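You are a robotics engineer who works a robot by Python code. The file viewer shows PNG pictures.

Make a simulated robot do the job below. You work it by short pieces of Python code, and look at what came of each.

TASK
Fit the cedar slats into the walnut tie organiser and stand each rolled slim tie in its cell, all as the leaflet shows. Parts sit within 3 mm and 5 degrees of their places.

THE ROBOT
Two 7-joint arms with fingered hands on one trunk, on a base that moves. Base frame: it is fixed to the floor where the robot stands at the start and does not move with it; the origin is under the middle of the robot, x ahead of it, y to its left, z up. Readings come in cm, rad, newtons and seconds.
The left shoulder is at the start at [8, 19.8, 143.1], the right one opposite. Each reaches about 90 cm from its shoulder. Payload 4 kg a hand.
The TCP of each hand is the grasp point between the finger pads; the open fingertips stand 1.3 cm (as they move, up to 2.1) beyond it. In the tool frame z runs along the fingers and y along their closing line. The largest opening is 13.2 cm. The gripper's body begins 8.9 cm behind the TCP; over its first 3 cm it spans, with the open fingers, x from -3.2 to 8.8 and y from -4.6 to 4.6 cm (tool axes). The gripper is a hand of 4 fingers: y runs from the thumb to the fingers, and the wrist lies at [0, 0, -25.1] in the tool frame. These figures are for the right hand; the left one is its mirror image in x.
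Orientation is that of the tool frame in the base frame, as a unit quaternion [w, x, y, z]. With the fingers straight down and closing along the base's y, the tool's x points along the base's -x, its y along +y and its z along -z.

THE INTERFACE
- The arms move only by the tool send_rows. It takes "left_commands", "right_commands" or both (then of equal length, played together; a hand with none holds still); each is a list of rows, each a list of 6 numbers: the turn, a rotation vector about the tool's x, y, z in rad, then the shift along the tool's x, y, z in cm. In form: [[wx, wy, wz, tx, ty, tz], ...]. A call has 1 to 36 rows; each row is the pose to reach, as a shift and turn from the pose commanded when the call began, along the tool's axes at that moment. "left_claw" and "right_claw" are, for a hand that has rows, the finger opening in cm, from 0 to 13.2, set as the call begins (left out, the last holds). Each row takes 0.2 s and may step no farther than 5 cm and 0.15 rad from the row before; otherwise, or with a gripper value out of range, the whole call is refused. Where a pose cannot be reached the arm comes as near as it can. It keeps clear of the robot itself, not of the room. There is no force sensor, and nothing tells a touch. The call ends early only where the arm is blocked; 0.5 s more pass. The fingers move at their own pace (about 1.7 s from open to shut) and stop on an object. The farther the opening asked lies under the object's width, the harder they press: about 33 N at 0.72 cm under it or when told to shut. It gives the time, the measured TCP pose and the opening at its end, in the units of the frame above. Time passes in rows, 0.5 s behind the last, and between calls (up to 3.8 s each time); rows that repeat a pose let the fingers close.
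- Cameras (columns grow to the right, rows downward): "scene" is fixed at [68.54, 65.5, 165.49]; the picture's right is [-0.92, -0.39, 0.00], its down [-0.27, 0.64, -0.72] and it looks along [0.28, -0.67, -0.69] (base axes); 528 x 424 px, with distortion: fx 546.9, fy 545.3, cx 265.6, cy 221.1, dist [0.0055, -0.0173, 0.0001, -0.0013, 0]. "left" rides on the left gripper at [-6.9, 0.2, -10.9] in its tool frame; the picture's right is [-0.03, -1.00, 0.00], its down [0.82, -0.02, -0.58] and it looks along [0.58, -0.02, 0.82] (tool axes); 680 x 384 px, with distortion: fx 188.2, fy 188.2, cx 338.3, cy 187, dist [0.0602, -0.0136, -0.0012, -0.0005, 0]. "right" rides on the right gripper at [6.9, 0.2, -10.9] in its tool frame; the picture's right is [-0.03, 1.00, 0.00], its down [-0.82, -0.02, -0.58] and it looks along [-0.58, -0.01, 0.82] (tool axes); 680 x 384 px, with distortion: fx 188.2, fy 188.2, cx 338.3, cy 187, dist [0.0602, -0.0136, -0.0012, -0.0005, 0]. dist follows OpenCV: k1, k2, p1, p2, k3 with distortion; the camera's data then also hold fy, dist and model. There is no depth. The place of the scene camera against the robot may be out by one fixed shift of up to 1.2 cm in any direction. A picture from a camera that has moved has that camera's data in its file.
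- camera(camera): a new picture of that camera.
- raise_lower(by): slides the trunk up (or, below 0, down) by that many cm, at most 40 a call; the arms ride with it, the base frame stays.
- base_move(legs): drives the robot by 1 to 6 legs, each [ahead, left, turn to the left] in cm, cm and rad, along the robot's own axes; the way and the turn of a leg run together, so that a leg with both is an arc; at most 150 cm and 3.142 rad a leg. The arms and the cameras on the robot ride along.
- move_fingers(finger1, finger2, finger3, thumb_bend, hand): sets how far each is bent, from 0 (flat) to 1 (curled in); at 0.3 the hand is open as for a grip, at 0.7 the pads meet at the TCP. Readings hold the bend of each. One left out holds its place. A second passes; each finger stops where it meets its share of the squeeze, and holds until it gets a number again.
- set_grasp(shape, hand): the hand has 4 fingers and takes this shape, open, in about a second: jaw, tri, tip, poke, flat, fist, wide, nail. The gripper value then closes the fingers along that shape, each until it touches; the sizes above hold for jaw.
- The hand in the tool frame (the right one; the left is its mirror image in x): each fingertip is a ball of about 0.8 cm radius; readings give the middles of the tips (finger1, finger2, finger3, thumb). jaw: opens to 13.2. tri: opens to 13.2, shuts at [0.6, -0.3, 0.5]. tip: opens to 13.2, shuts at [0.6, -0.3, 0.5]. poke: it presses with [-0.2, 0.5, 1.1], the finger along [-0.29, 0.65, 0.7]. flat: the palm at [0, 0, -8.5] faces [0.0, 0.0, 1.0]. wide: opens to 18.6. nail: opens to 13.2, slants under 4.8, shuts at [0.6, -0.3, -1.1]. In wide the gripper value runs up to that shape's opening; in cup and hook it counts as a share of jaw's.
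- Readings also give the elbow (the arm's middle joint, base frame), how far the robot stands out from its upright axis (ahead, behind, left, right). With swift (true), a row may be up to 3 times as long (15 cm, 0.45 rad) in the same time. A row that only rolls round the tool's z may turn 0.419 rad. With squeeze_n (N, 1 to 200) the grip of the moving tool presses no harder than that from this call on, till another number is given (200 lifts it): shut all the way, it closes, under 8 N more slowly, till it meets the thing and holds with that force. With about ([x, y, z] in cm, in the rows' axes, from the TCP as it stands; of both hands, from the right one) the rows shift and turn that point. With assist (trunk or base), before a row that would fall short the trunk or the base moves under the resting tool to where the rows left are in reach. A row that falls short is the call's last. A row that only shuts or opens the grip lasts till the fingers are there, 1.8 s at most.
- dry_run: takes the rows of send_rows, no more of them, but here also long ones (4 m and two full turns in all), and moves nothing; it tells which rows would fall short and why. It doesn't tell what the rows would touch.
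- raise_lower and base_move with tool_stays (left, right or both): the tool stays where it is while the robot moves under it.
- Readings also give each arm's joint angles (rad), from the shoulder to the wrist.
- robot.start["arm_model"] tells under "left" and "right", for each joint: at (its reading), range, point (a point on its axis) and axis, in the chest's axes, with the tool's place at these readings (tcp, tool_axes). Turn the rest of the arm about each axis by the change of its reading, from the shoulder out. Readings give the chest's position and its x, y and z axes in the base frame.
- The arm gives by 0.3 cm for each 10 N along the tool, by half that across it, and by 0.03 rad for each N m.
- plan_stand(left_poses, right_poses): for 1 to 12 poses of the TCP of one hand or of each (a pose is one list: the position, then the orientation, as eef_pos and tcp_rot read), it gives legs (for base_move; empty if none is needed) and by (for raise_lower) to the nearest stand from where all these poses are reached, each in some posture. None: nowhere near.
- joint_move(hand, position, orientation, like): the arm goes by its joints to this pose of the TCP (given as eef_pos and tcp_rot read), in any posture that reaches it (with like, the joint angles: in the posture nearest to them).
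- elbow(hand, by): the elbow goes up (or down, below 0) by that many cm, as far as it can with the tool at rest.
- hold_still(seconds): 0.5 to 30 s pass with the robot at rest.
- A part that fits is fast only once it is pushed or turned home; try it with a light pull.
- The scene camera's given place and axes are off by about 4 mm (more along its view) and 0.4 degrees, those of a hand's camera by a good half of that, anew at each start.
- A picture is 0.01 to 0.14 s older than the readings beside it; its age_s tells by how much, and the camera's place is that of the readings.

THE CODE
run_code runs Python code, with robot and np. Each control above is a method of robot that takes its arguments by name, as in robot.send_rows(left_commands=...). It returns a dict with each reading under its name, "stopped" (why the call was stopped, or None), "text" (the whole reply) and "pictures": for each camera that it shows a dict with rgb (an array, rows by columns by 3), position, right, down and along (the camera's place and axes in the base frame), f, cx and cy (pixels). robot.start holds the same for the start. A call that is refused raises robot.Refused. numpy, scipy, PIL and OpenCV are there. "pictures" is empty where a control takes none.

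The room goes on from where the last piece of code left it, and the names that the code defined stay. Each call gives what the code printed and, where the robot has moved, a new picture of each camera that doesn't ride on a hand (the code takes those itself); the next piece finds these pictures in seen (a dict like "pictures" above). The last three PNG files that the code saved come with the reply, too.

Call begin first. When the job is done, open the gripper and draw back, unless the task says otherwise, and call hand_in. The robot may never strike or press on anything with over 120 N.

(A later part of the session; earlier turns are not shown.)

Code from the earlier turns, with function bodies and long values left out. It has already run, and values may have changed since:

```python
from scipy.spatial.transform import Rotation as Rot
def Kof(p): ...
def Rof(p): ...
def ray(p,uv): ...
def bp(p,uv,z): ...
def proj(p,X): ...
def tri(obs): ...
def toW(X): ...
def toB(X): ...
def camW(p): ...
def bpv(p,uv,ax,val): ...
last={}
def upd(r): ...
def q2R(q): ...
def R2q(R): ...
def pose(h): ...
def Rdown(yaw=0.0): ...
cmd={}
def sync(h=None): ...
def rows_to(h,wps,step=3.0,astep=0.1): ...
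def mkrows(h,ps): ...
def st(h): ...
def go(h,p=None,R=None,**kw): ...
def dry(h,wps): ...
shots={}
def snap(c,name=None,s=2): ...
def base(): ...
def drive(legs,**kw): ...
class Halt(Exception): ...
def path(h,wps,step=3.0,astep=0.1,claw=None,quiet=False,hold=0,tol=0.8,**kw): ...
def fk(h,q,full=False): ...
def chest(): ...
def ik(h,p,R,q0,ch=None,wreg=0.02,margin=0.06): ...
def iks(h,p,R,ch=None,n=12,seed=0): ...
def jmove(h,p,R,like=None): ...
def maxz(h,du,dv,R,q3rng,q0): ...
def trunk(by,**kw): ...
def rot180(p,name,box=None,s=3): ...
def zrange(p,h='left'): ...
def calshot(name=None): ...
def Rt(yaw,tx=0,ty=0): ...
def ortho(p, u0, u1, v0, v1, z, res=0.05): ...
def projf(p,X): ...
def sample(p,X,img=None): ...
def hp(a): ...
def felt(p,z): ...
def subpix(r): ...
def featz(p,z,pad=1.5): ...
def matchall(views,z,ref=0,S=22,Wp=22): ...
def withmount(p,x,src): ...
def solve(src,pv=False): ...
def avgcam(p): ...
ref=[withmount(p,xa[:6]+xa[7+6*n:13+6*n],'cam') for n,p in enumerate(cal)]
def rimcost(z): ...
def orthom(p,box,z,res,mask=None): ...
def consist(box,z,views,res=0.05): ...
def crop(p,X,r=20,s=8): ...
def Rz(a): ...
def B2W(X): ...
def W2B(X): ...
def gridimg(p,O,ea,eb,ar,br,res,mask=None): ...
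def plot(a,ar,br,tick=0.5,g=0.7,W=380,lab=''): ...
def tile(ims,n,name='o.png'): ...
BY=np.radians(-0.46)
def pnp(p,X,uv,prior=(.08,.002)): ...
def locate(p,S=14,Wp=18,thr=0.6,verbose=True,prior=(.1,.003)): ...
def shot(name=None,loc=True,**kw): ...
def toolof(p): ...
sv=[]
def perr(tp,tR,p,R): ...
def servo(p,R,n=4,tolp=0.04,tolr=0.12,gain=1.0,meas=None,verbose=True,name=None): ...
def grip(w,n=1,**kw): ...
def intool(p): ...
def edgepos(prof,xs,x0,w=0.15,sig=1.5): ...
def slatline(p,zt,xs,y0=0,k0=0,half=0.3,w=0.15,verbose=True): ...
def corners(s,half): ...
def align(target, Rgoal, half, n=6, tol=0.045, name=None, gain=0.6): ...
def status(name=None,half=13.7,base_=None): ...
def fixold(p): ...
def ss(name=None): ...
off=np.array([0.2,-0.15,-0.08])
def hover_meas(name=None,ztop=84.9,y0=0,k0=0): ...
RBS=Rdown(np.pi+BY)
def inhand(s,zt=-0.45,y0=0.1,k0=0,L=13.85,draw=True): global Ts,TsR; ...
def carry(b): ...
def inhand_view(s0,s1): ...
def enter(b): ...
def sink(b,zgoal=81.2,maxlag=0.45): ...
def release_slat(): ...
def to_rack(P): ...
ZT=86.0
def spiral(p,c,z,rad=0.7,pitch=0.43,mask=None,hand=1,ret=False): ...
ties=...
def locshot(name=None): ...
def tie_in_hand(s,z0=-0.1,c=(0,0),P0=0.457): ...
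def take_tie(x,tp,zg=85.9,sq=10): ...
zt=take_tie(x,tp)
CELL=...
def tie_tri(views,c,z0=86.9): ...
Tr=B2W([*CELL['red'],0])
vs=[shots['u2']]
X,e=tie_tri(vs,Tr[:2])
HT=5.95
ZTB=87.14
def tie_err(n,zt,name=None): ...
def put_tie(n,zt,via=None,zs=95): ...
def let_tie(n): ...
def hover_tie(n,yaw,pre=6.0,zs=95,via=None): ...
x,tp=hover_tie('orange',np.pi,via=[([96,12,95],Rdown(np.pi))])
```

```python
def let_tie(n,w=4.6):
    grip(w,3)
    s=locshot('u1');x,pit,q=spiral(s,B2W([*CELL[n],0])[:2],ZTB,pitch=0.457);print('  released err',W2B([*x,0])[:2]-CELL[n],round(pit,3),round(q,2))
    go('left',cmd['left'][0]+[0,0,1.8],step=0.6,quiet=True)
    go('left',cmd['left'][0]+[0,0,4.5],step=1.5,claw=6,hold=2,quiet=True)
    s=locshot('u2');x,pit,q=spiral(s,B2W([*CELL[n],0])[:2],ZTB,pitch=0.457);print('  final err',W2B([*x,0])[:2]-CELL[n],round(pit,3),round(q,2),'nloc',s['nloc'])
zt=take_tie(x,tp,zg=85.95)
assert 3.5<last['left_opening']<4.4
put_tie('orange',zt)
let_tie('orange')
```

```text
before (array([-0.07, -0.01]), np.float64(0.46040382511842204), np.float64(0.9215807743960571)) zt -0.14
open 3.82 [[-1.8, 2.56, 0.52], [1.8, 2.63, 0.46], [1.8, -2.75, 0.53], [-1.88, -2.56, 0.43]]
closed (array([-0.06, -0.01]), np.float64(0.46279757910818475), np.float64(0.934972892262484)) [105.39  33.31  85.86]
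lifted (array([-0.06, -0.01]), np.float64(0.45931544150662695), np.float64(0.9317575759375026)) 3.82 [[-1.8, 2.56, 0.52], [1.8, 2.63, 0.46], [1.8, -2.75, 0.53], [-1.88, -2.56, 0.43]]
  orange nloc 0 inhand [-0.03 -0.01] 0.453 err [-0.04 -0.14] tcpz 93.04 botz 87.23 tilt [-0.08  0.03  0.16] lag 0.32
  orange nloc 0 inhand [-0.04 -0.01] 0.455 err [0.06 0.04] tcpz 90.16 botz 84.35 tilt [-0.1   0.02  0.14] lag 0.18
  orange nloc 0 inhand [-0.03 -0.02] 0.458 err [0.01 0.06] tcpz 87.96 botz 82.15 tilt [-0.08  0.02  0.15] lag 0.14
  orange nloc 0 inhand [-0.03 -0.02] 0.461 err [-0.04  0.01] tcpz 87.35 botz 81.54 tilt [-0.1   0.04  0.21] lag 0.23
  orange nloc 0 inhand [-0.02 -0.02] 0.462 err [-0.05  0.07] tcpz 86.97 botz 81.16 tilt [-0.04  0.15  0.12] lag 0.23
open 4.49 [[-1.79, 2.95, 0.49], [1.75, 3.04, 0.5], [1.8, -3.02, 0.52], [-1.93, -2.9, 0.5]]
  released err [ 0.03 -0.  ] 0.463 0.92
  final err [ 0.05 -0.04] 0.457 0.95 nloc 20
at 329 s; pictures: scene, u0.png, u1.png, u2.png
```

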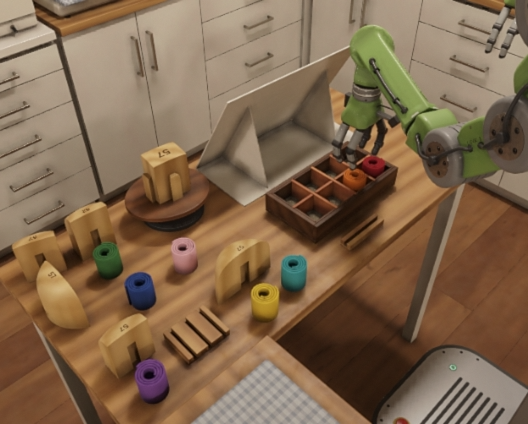

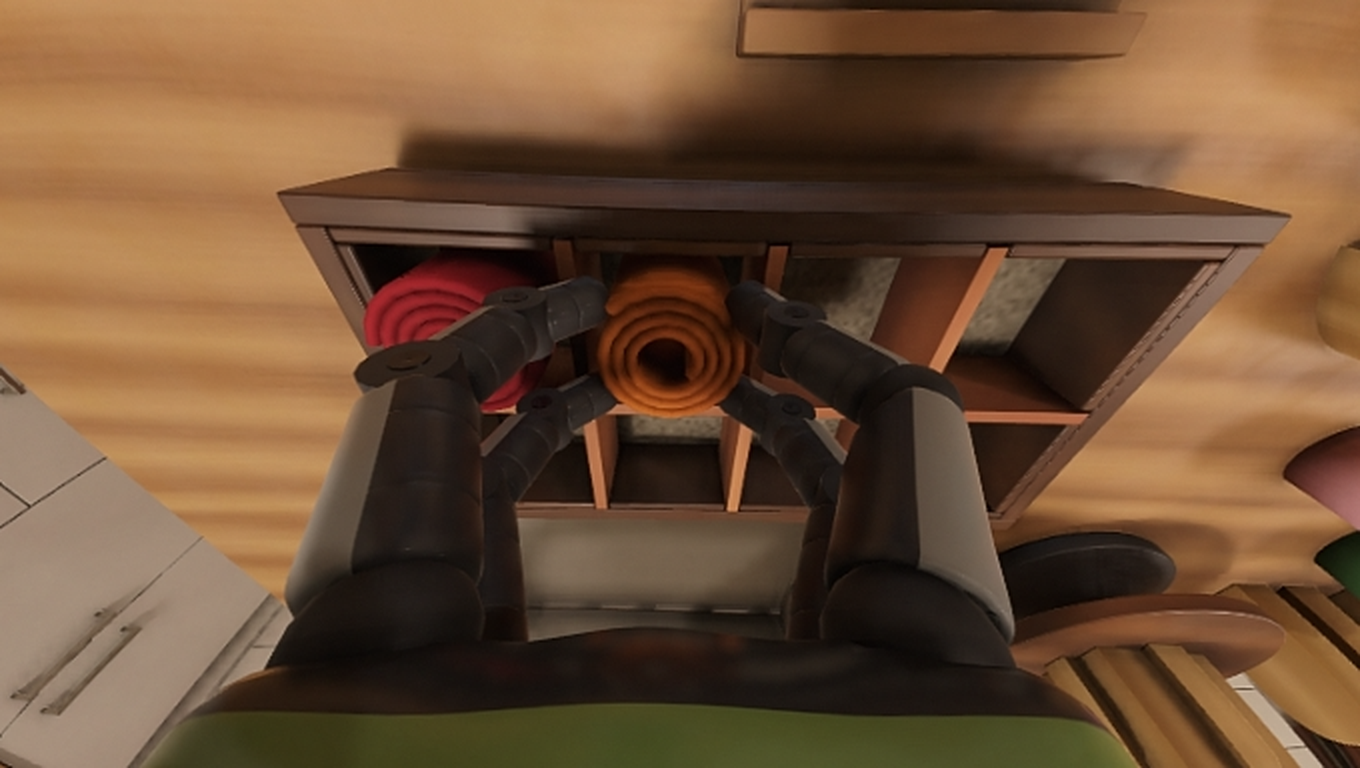

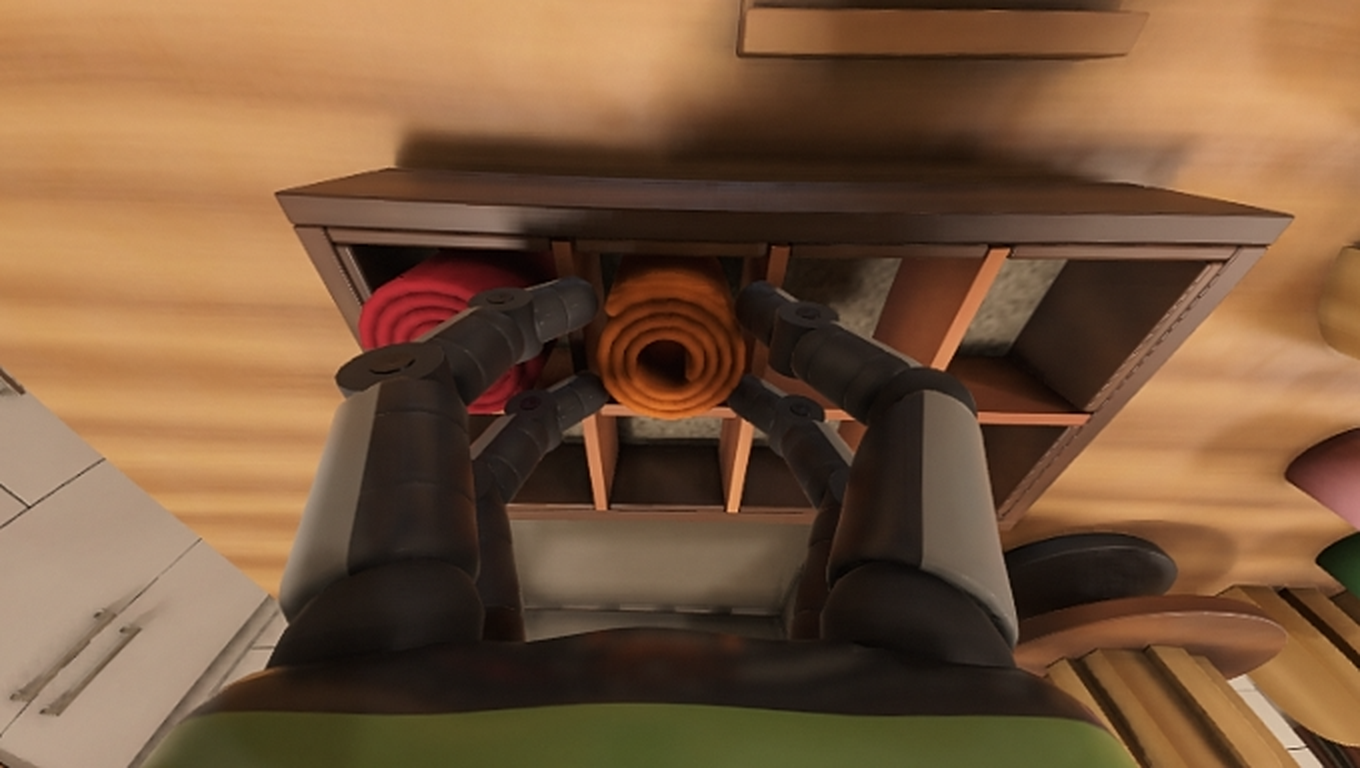

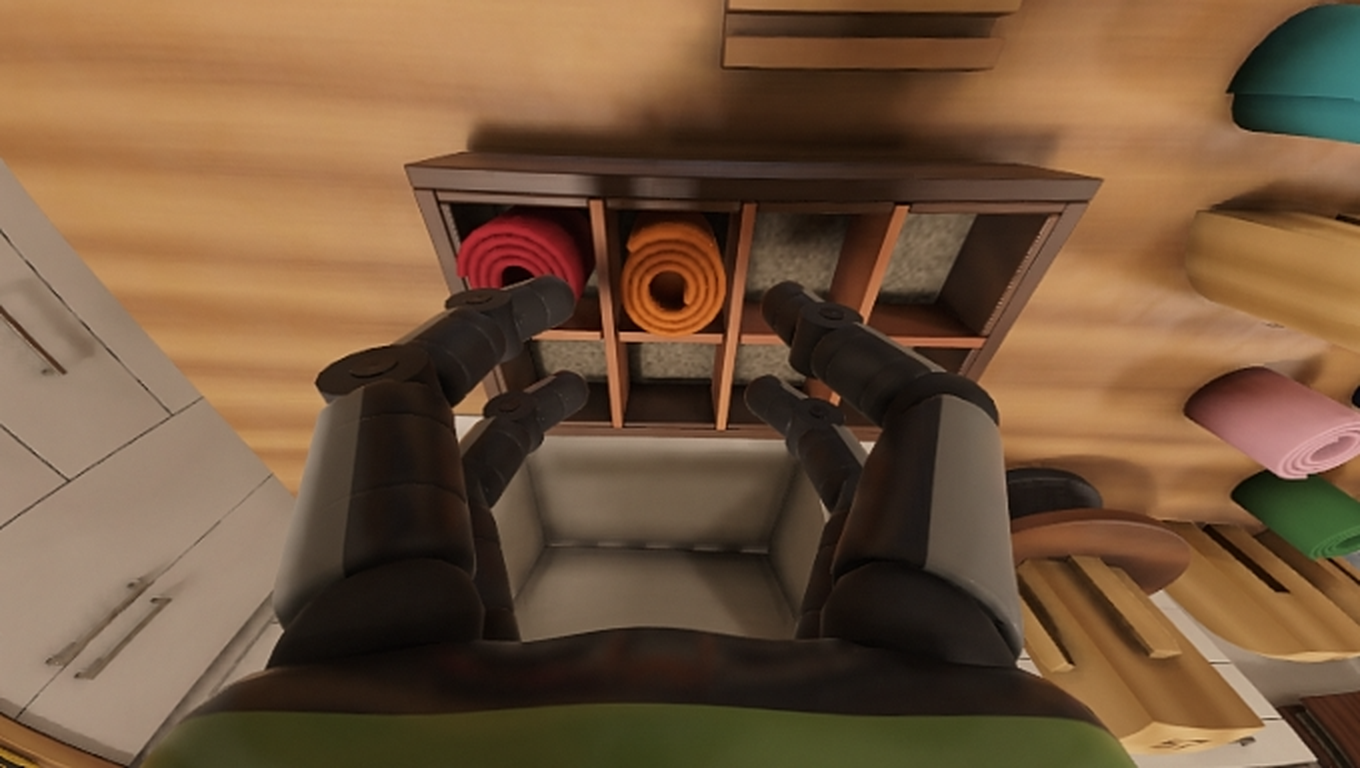

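```python
def report(views,names):
    for n in names:
        c=B2W([*CELL[n],0])[:2];o=[]
        for s in views:
            x,pit,q=spiral(s,c,ZTB,pitch=0.46,rad=0.8)
            o.append((*(W2B([*x,0])[:2]-CELL[n]),q))
        print(n,np.round(o,2).tolist())
report([shots[k] for k in('u0','u1','u2')],['red'])
go('left',B2W([-1,-6.8,94]),RBS,hold=2,quiet=True);s=locshot('w1');print(s['nloc'])
report([s],['red','orange'])
```

```text
red [[-0.08, -0.13, 0.43], [-0.06, -0.14, 0.36], [0.03, -0.15, 0.53]]
27
red [[-0.04, -0.13, 0.93]]
orange [[0.05, 0.0, 0.94]]
at 330 s; pictures: scene, w1.png
```

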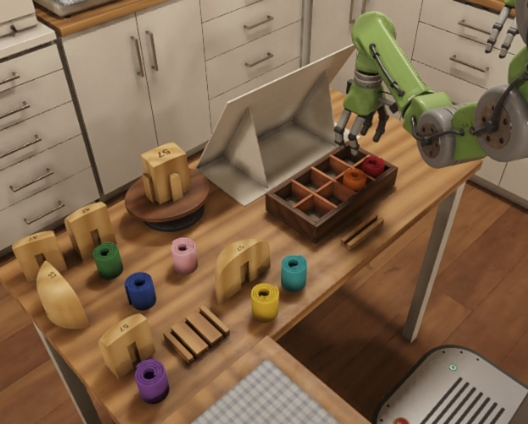

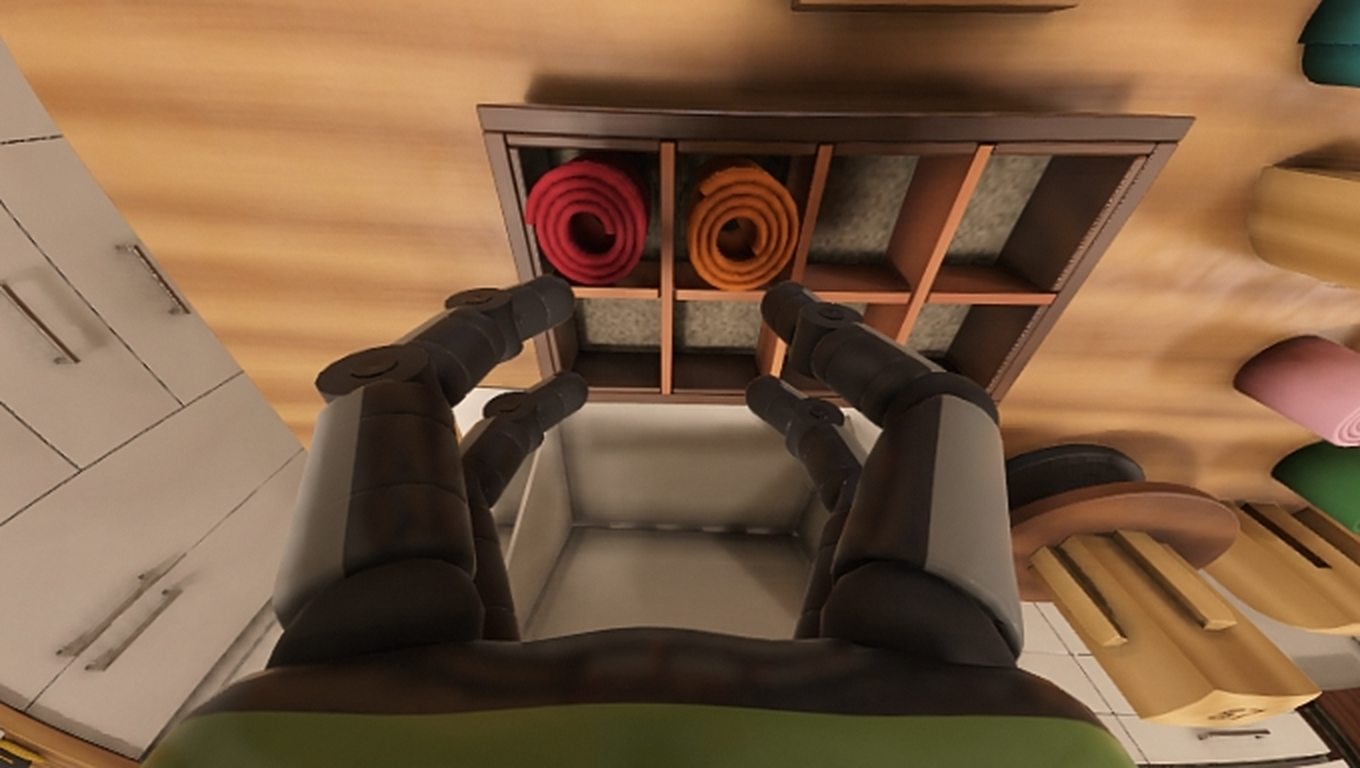

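```python
R90=Rdown(np.pi/2+BY)
x,tp=hover_tie('yellow',np.pi/2,via=[([88,22,95],Rdown(np.pi*0.6))])
```

```text
yellow from above [84.98 41.11] 0.96
yellow centre [85.01 41.15] pitch 0.462 q 0.95 nloc 0 tcp [85.07 41.35 89.03] tilt [-0.12 -0.22 -0.19] open 5.95
yellow centre [85.07 41.08] pitch 0.462 q 0.95 nloc 0 tcp [85.05 41.09 87.75]
left p=[84.98 41.14 87.72] err=[-0.16  0.19  0.13] rerr=[-0.13 -0.19 -0.17] open=5.95 q=[0.634, -0.363, 0.895, 1.089, 2.496, 1.979, -1.281] elb=[ 59.69  23.14 115.18] chestz=143.26
at 337 s; pictures: scene, t0.png
```

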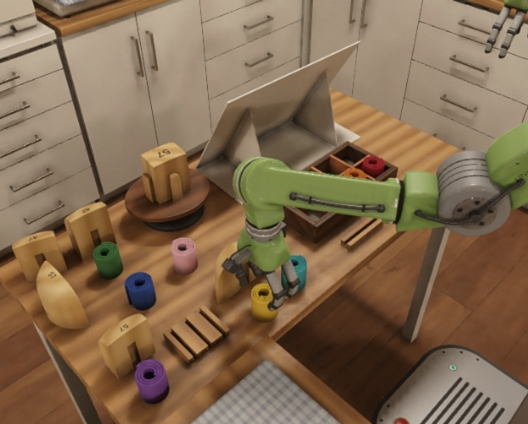

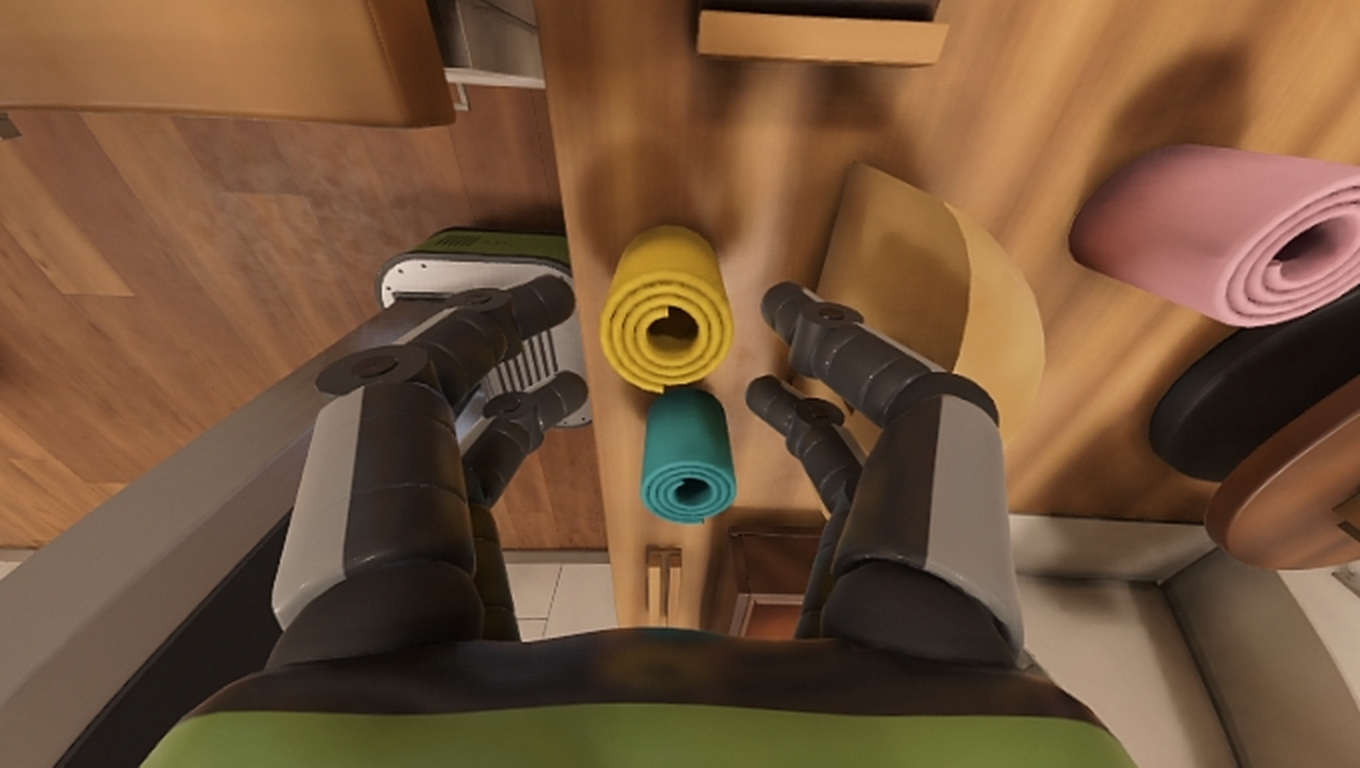

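```python
R180=RBS.copy()
zt=take_tie(x,tp,zg=86.0)
assert 3.5<last['left_opening']<4.4
RBS=R90
put_tie('yellow',zt,via=[([86,26,95],R90)])
let_tie('yellow')
report([shots['u2']],['red','orange'])
```

```text
before (array([0.14, 0.05]), np.float64(0.46103060514820354), np.float64(0.9431157351988579)) zt -0.04
open 3.74 [[-1.89, 2.51, 0.48], [1.76, 2.81, 0.55], [1.73, -2.74, 0.52], [-1.98, -2.54, 0.54]]
closed (array([0.16, 0.03]), np.float64(0.46021746830361066), np.float64(0.9368342222862891)) [85.08 41.26 85.96]
lifted (array([0.17, 0.03]), np.float64(0.4591487866724861), np.float64(0.940720902839563)) 3.74 [[-1.89, 2.51, 0.48], [1.76, 2.81, 0.55], [1.73, -2.74, 0.52], [-1.98, -2.54, 0.54]]
  yellow nloc 28 inhand [0.15 0.04] 0.459 err [0.   0.12] tcpz 92.94 botz 87.03 tilt [ 0.15 -0.14  0.23] lag 0.22
  yellow nloc 25 inhand [0.14 0.03] 0.459 err [-0.06  0.08] tcpz 90.2 botz 84.28 tilt [0.03 0.   0.25] lag 0.11
  yellow nloc 26 inhand [0.14 0.03] 0.46 err [0.03 0.18] tcpz 88.0 botz 82.09 tilt [-0.82 -0.28  0.27] lag 0.12
  yellow nloc 24 inhand [0.14 0.03] 0.461 err [-0.03  0.08] tcpz 87.28 botz 81.36 tilt [-0.9  -0.05  0.3 ] lag 0.04
  yellow nloc 24 inhand [0.14 0.03] 0.461 err [ 0.   -0.06] tcpz 87.05 botz 81.14 tilt [-0.98  0.02  0.23] lag 0.02
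open 4.6 [[-1.8, 3.1, 0.51], [1.78, 3.04, 0.43], [1.79, -3.07, 0.54], [-1.76, -3.01, 0.51]]
  released err [-0.06  0.07] 0.459 0.93
  final err [-0.06  0.09] 0.463 0.96 nloc 32
red [[-0.04, -0.16, 0.78]]
orange [[0.05, -0.04, 0.94]]
at 354 s; pictures: scene, u0.png, u1.png, u2.png
```

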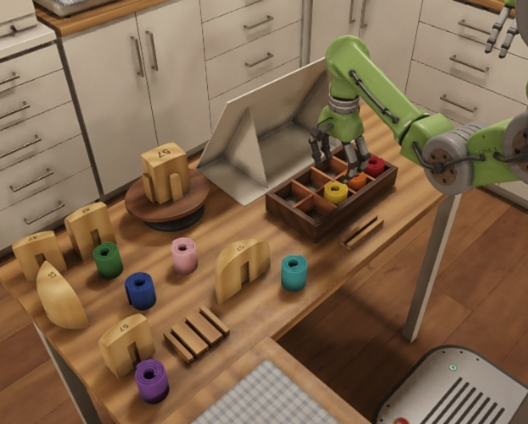

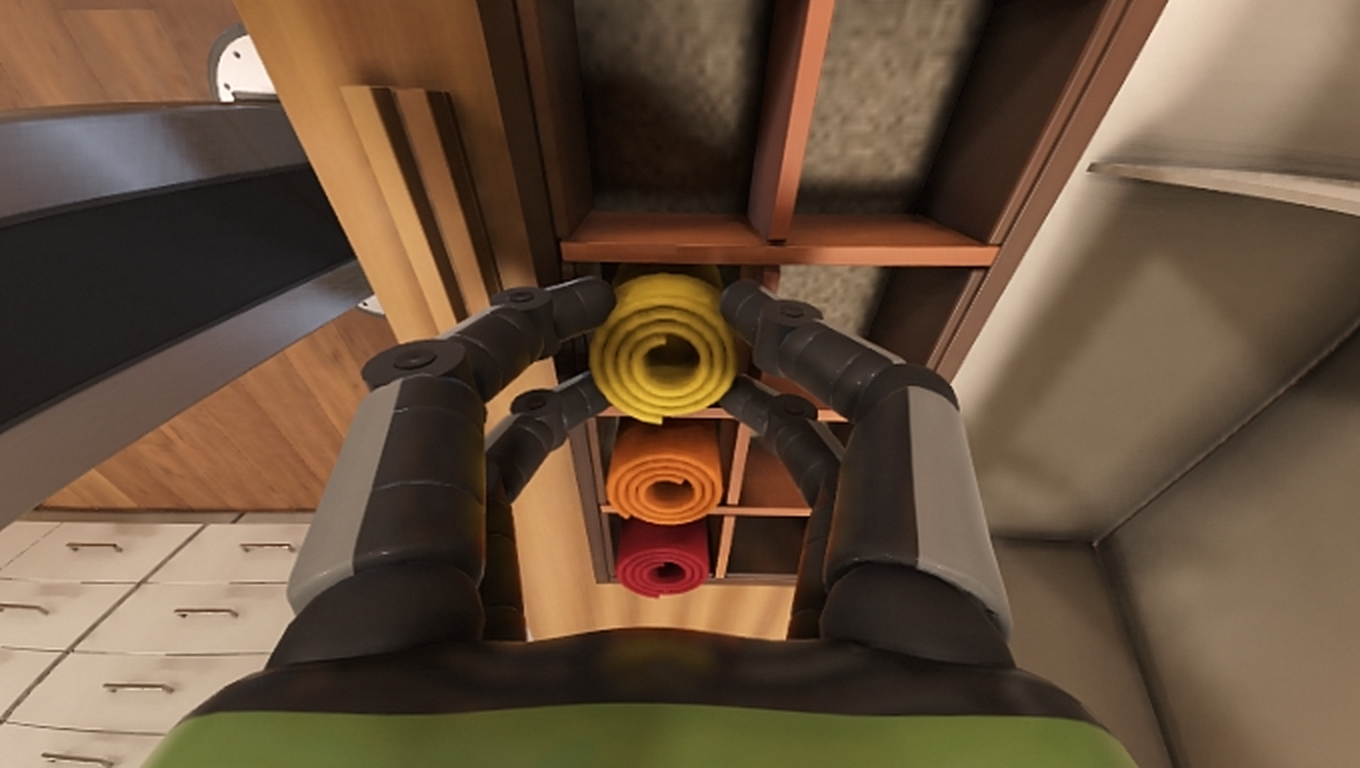

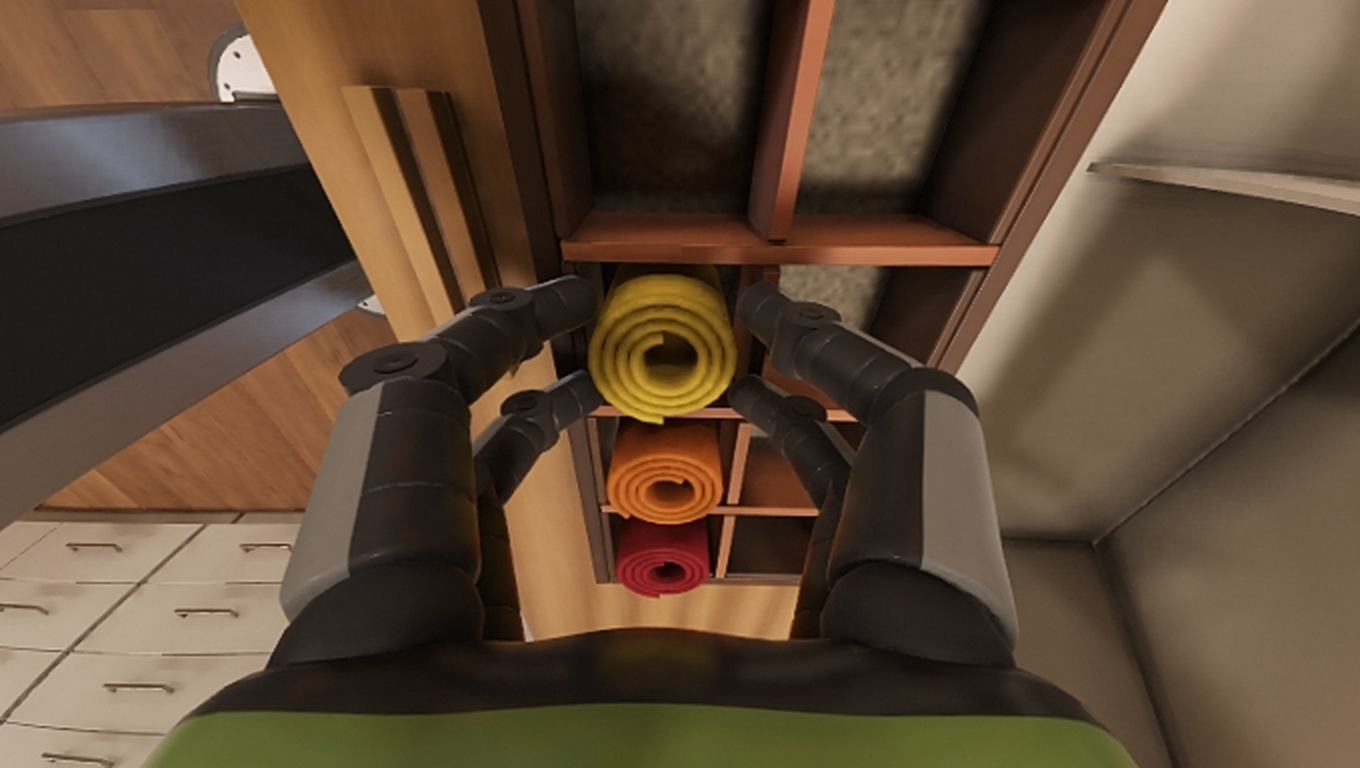

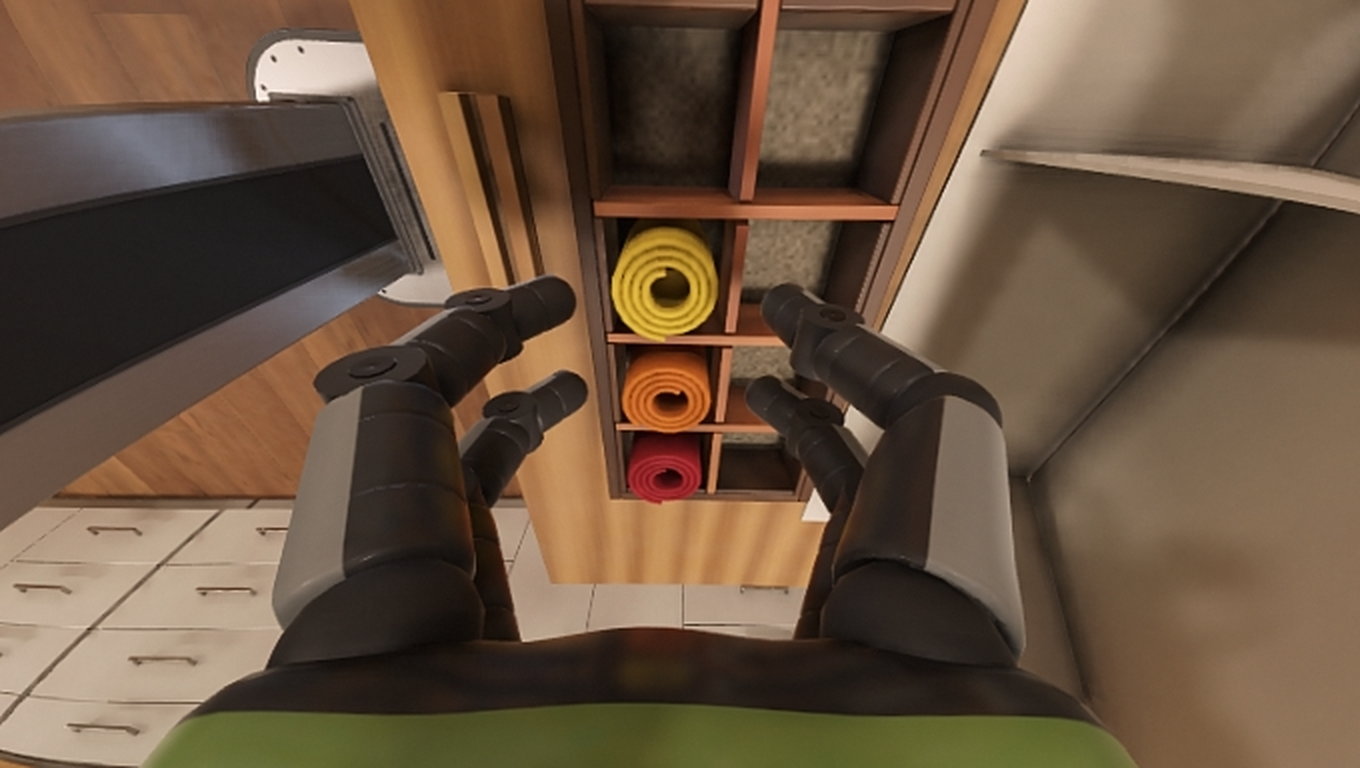

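```python
path('left',[(np.r_[cmd['left'][0][:2],96],None),([88,30,97],Rdown(np.pi))],hold=1)
drive([[13,15.5,0]])
print(st('right'))
go('left',[101,30,97],Rdown(np.pi),hold=2);s=shot('x0')
go('left',[110,54,97],Rdown(np.pi),hold=2);gA=shot('x1',loc=False)
go('left',[113,56,97],Rdown(np.pi*1.5),hold=2,claw=13.2);gB=shot('x2',loc=False)
```

```text
left p=[87.53 30.46 97.16] err=[-0.47  0.46  0.16] rerr=[-0.29 -0.29  0.2 ] open=5.98 q=[0.326, -0.424, 0.904, 1.454, 2.159, 2.505, 0.269] elb=[ 59.07  21.05 114.74] chestz=143.28
base [60.02 16.13 -0.  ] None
right p=[100.76 -31.24 105.6 ] err=[0. 0. 0.] rerr=[0. 0. 0.] open=13.18 q=[0.703, -0.213, 1.267, 0.937, 1.093, -2.634, -1.192] elb=[ 77.85 -12.46 121.96] chestz=143.32
left p=[100.78  29.89  97.18] err=[-0.22 -0.11  0.18] rerr=[ 0.34  0.07 -0.16] open=5.98 q=[-0.176, -0.412, 0.824, 1.557, 2.086, 2.585, 0.693] elb=[ 71.67  35.03 114.04] chestz=143.35
locate n 8 dpos [0.07 0.04 0.08] drot [-0.04 -0.07 -0.09] px 0.05
left p=[109.7   54.04  97.28] err=[-0.3   0.04  0.28] rerr=[ 0.22  0.04 -0.16] open=5.98 q=[0.422, 0.047, 0.705, 1.124, 2.238, 2.388, 0.246] elb=[ 82.3   41.78 116.98] chestz=143.35
left p=[112.99  55.93  97.24] err=[-0.01 -0.07  0.24] rerr=[ 0.1   0.35 -0.11] open=13.24 q=[0.429, 0.312, 0.387, 1.176, 2.227, 2.402, 1.799] elb=[ 85.12  43.42 116.79] chestz=143.32
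at 368 s; pictures: scene, x0.png, x1.png, x2.png
```

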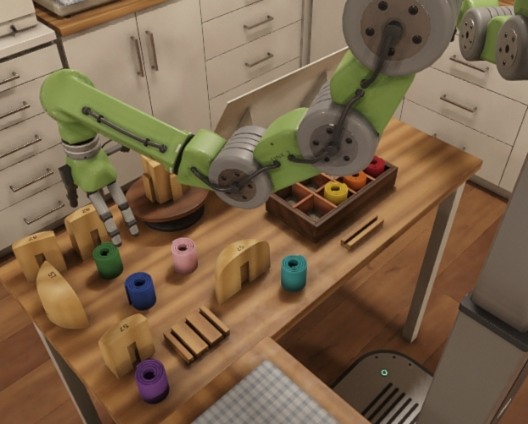

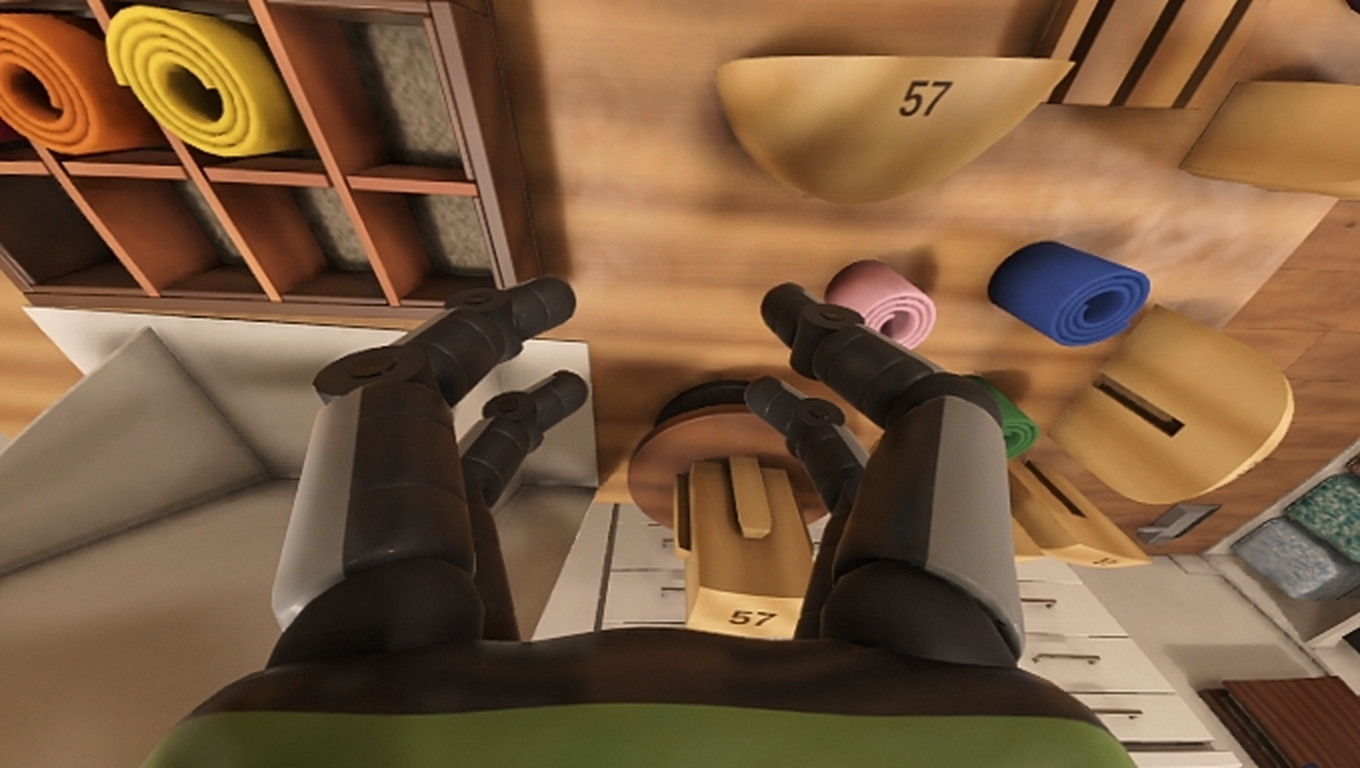

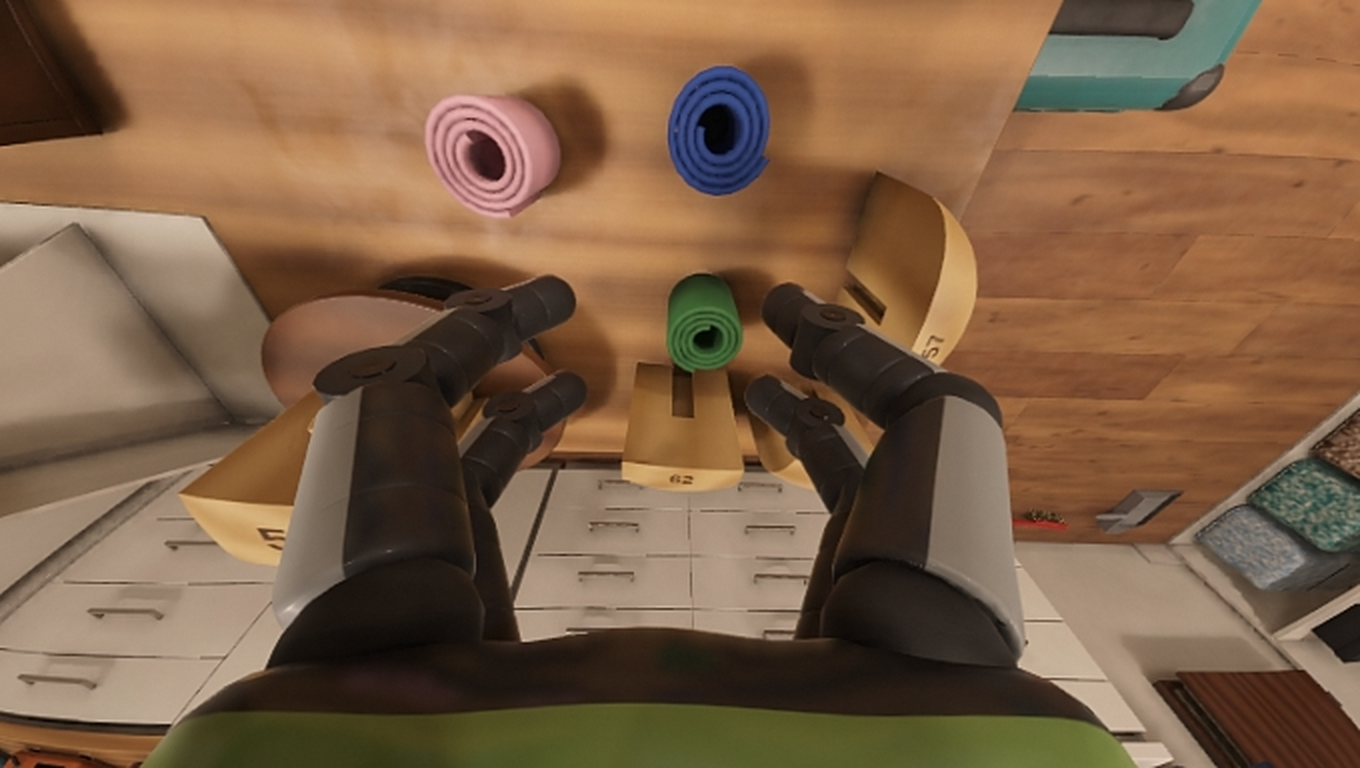

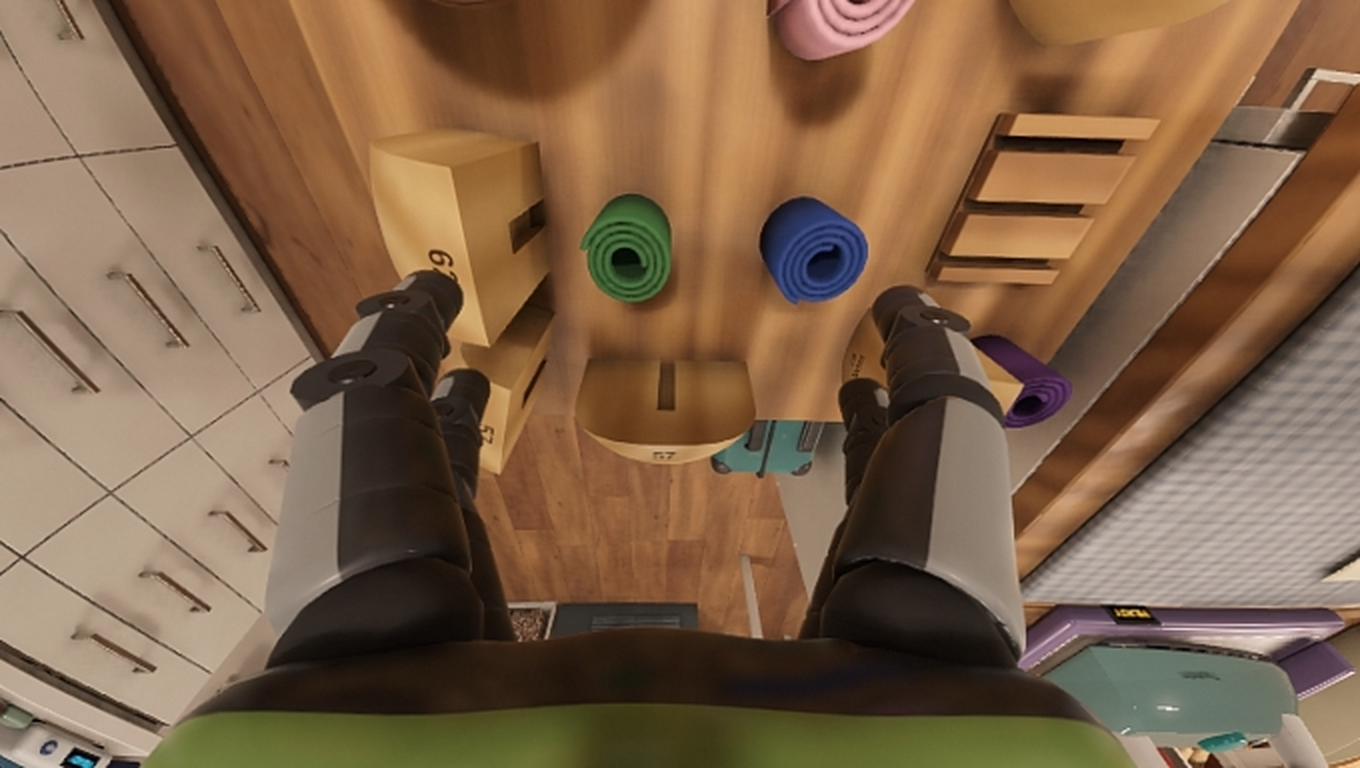

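```python
print('62 block base',bp(gB,np.array([[538,142],[549,272]])/2,80.1))
print('62 block top',tri([(gB,[452/2,166/2]),(gA,[622/2,462/2])]),tri([(gB,[488/2,345/2]),(gA,[744/2,470/2])]))
print('57 side base',bp(gB,np.array([[586,359],[746,362]])/2,80.1),bp(gA,[877/2,171/2],80.1))
for n in['green','blue','pink']:
    print(n,spiral(gA,ties[n],ZT,pitch=.458),spiral(gB,ties[n],ZT,pitch=.458))
```

```text
62 block base [[121.25  51.16  80.1 ]
 [122.09  59.36  80.1 ]]
62 block top (array([121.03,  51.08,  91.79]), [0.64, 0.36]) (array([122.05,  58.98,  91.41]), [0.42, 0.33])
57 side base [[120.25  67.13  80.1 ]
 [106.13  67.13  80.1 ]] [106.14  67.17  80.1 ]
green (array([115.45,  56.38]), np.float64(0.45882698769936214), np.float64(0.9272120501562334)) (array([115.52,  56.43]), np.float64(0.4504815718082743), np.float64(0.9053155732319859))
blue (array([103.87,  56.27]), np.float64(0.4540759050762351), np.float64(0.9406968092500024)) (array([104.  ,  56.28]), np.float64(0.4481429958717653), np.float64(0.8506448475146785))
pink (array([105.33,  44.44]), np.float64(0.4572994389500825), np.float64(0.9595217692370671)) (array([105.45,  44.69]), np.float64(0.5208424940443815), np.float64(0.4109483826766174))
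at 368 s; pictures: none, as the robot has not moved
```

```python
ties.update(green=(115.45,56.38),blue=(103.95,56.27),pink=(105.4,44.45))
Tg=B2W([*CELL['green'],0])
dry('left',[([115.45,56.38,97],R180),([115.45,56.38,85.8],R180),([115.45,56.38,97.5],R180),([104,45,97.5],R180),([100,28,97.5],Rdown(np.pi*.7)),(Tg+[0,0,95],R90),(Tg+[0,0,86.8],R90)])
x,tp=hover_tie('green',np.pi,zs=96)
```

```text
left hand would fall short: row 6, 7 (row 6: joint 6, 7 at its end (1 is at the shoulder); short by 5.9 cm and 2.443 rad; another posture of the arm reaches the last pose; with assist the robot looks for a place from which the rows are in reach)
left fingertips at the last pose, as now bent (base frame): [[87.1, -17.0, 86.4], [85.7, -20.4, 86.5], [99.3, -26.1, 86.4], [100.7, -22.8, 86.4]]
green from above [115.36  56.49] 0.9
green centre [115.47  56.41] pitch 0.466 q 0.89 nloc 0 tcp [115.5   56.18  89.17] tilt [0.14 0.2  0.21] open 5.99
green centre [115.37  56.38] pitch 0.461 q 0.87 nloc 0 tcp [115.4   56.36  87.61]
left p=[115.31  56.41  87.68] err=[-0.31 -0.05  0.23] rerr=[0.2  0.16 0.2 ] open=5.99 q=[0.419, 0.464, 0.223, 0.848, 2.548, 1.861, 0.567] elb=[ 87.31  43.85 117.5 ] chestz=143.32
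at 374 s; pictures: scene, t0.png
```

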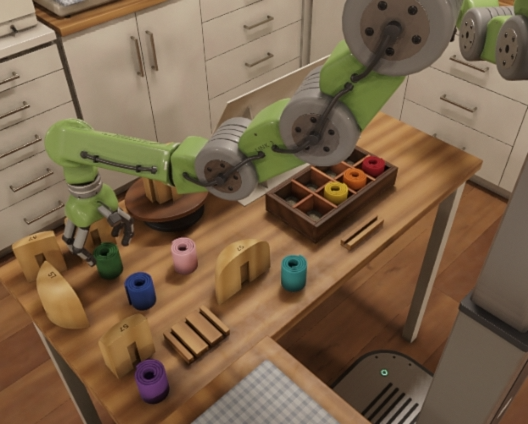

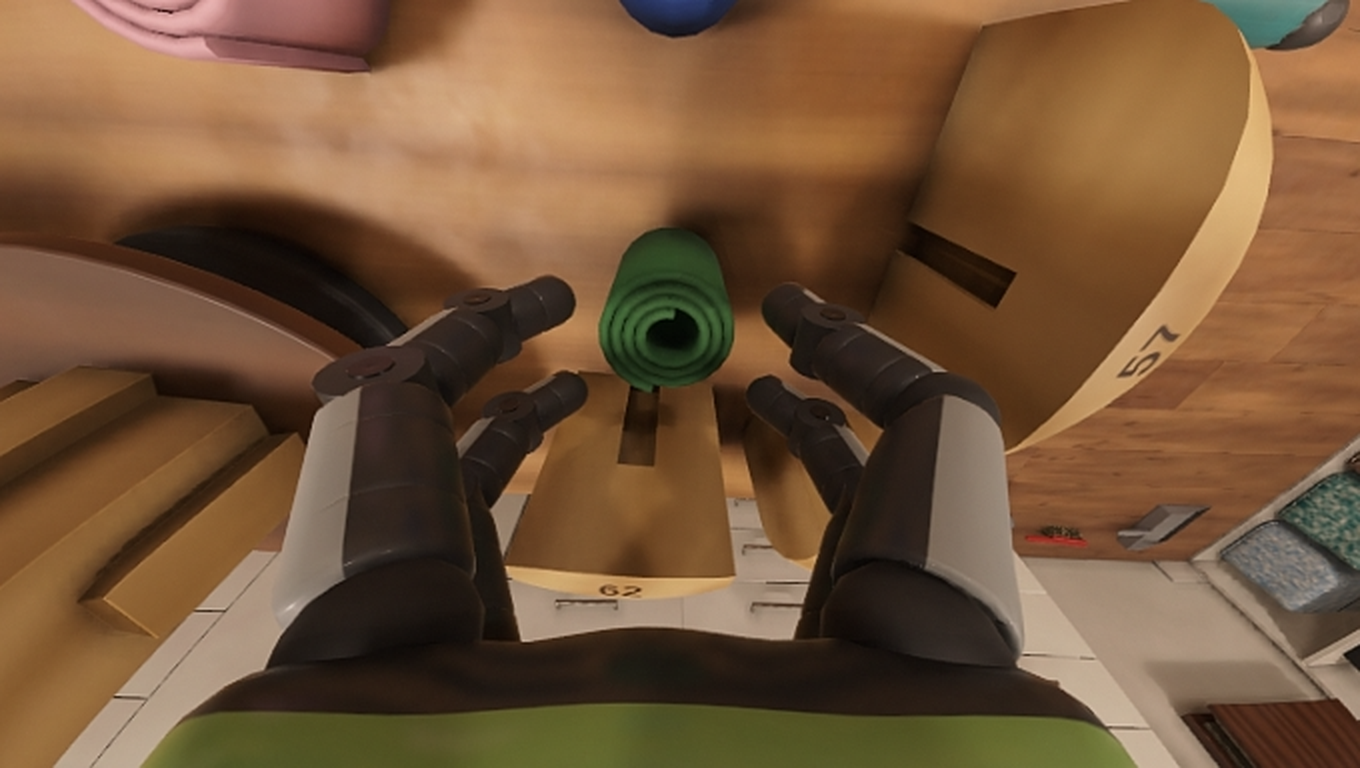

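```python
r=dry('left',[([115.45,56.38,85.8],R180),([115.45,56.38,97.5],R180),([104,45,97.5],R180),([100,28,97.5],Rdown(np.pi*.7)),(Tg+[0,0,95],R90),(Tg+[0,0,86.8],R90)])
zt=take_tie(x,tp,zg=85.95)
```

```text
every row is in reach
left fingertips at the last pose, as now bent (base frame): [[90.4, -18.4, 86.5], [89.0, -21.8, 86.5], [96.0, -24.7, 86.5], [97.4, -21.4, 86.5]]
before (array([-0.12, -0.08]), np.float64(0.4674763813563667), np.float64(0.8748260122647574)) zt 0.01
open 3.73 [[-1.81, 2.71, 0.47], [1.8, 2.74, 0.53], [1.82, -2.71, 0.52], [-1.81, -2.47, 0.49]]
closed (array([-0.06,  0.09]), np.float64(0.4602941942390115), np.float64(0.8858908640774541)) [115.4   56.27  86.08]
lifted (array([-0.06,  0.09]), np.float64(0.46049278213756384), np.float64(0.8767992441092052)) 3.72 [[-1.81, 2.71, 0.47], [1.8, 2.74, 0.53], [1.82, -2.71, 0.52], [-1.81, -2.47, 0.49]]
at 379 s; pictures: scene, t1.png, t2.png
```

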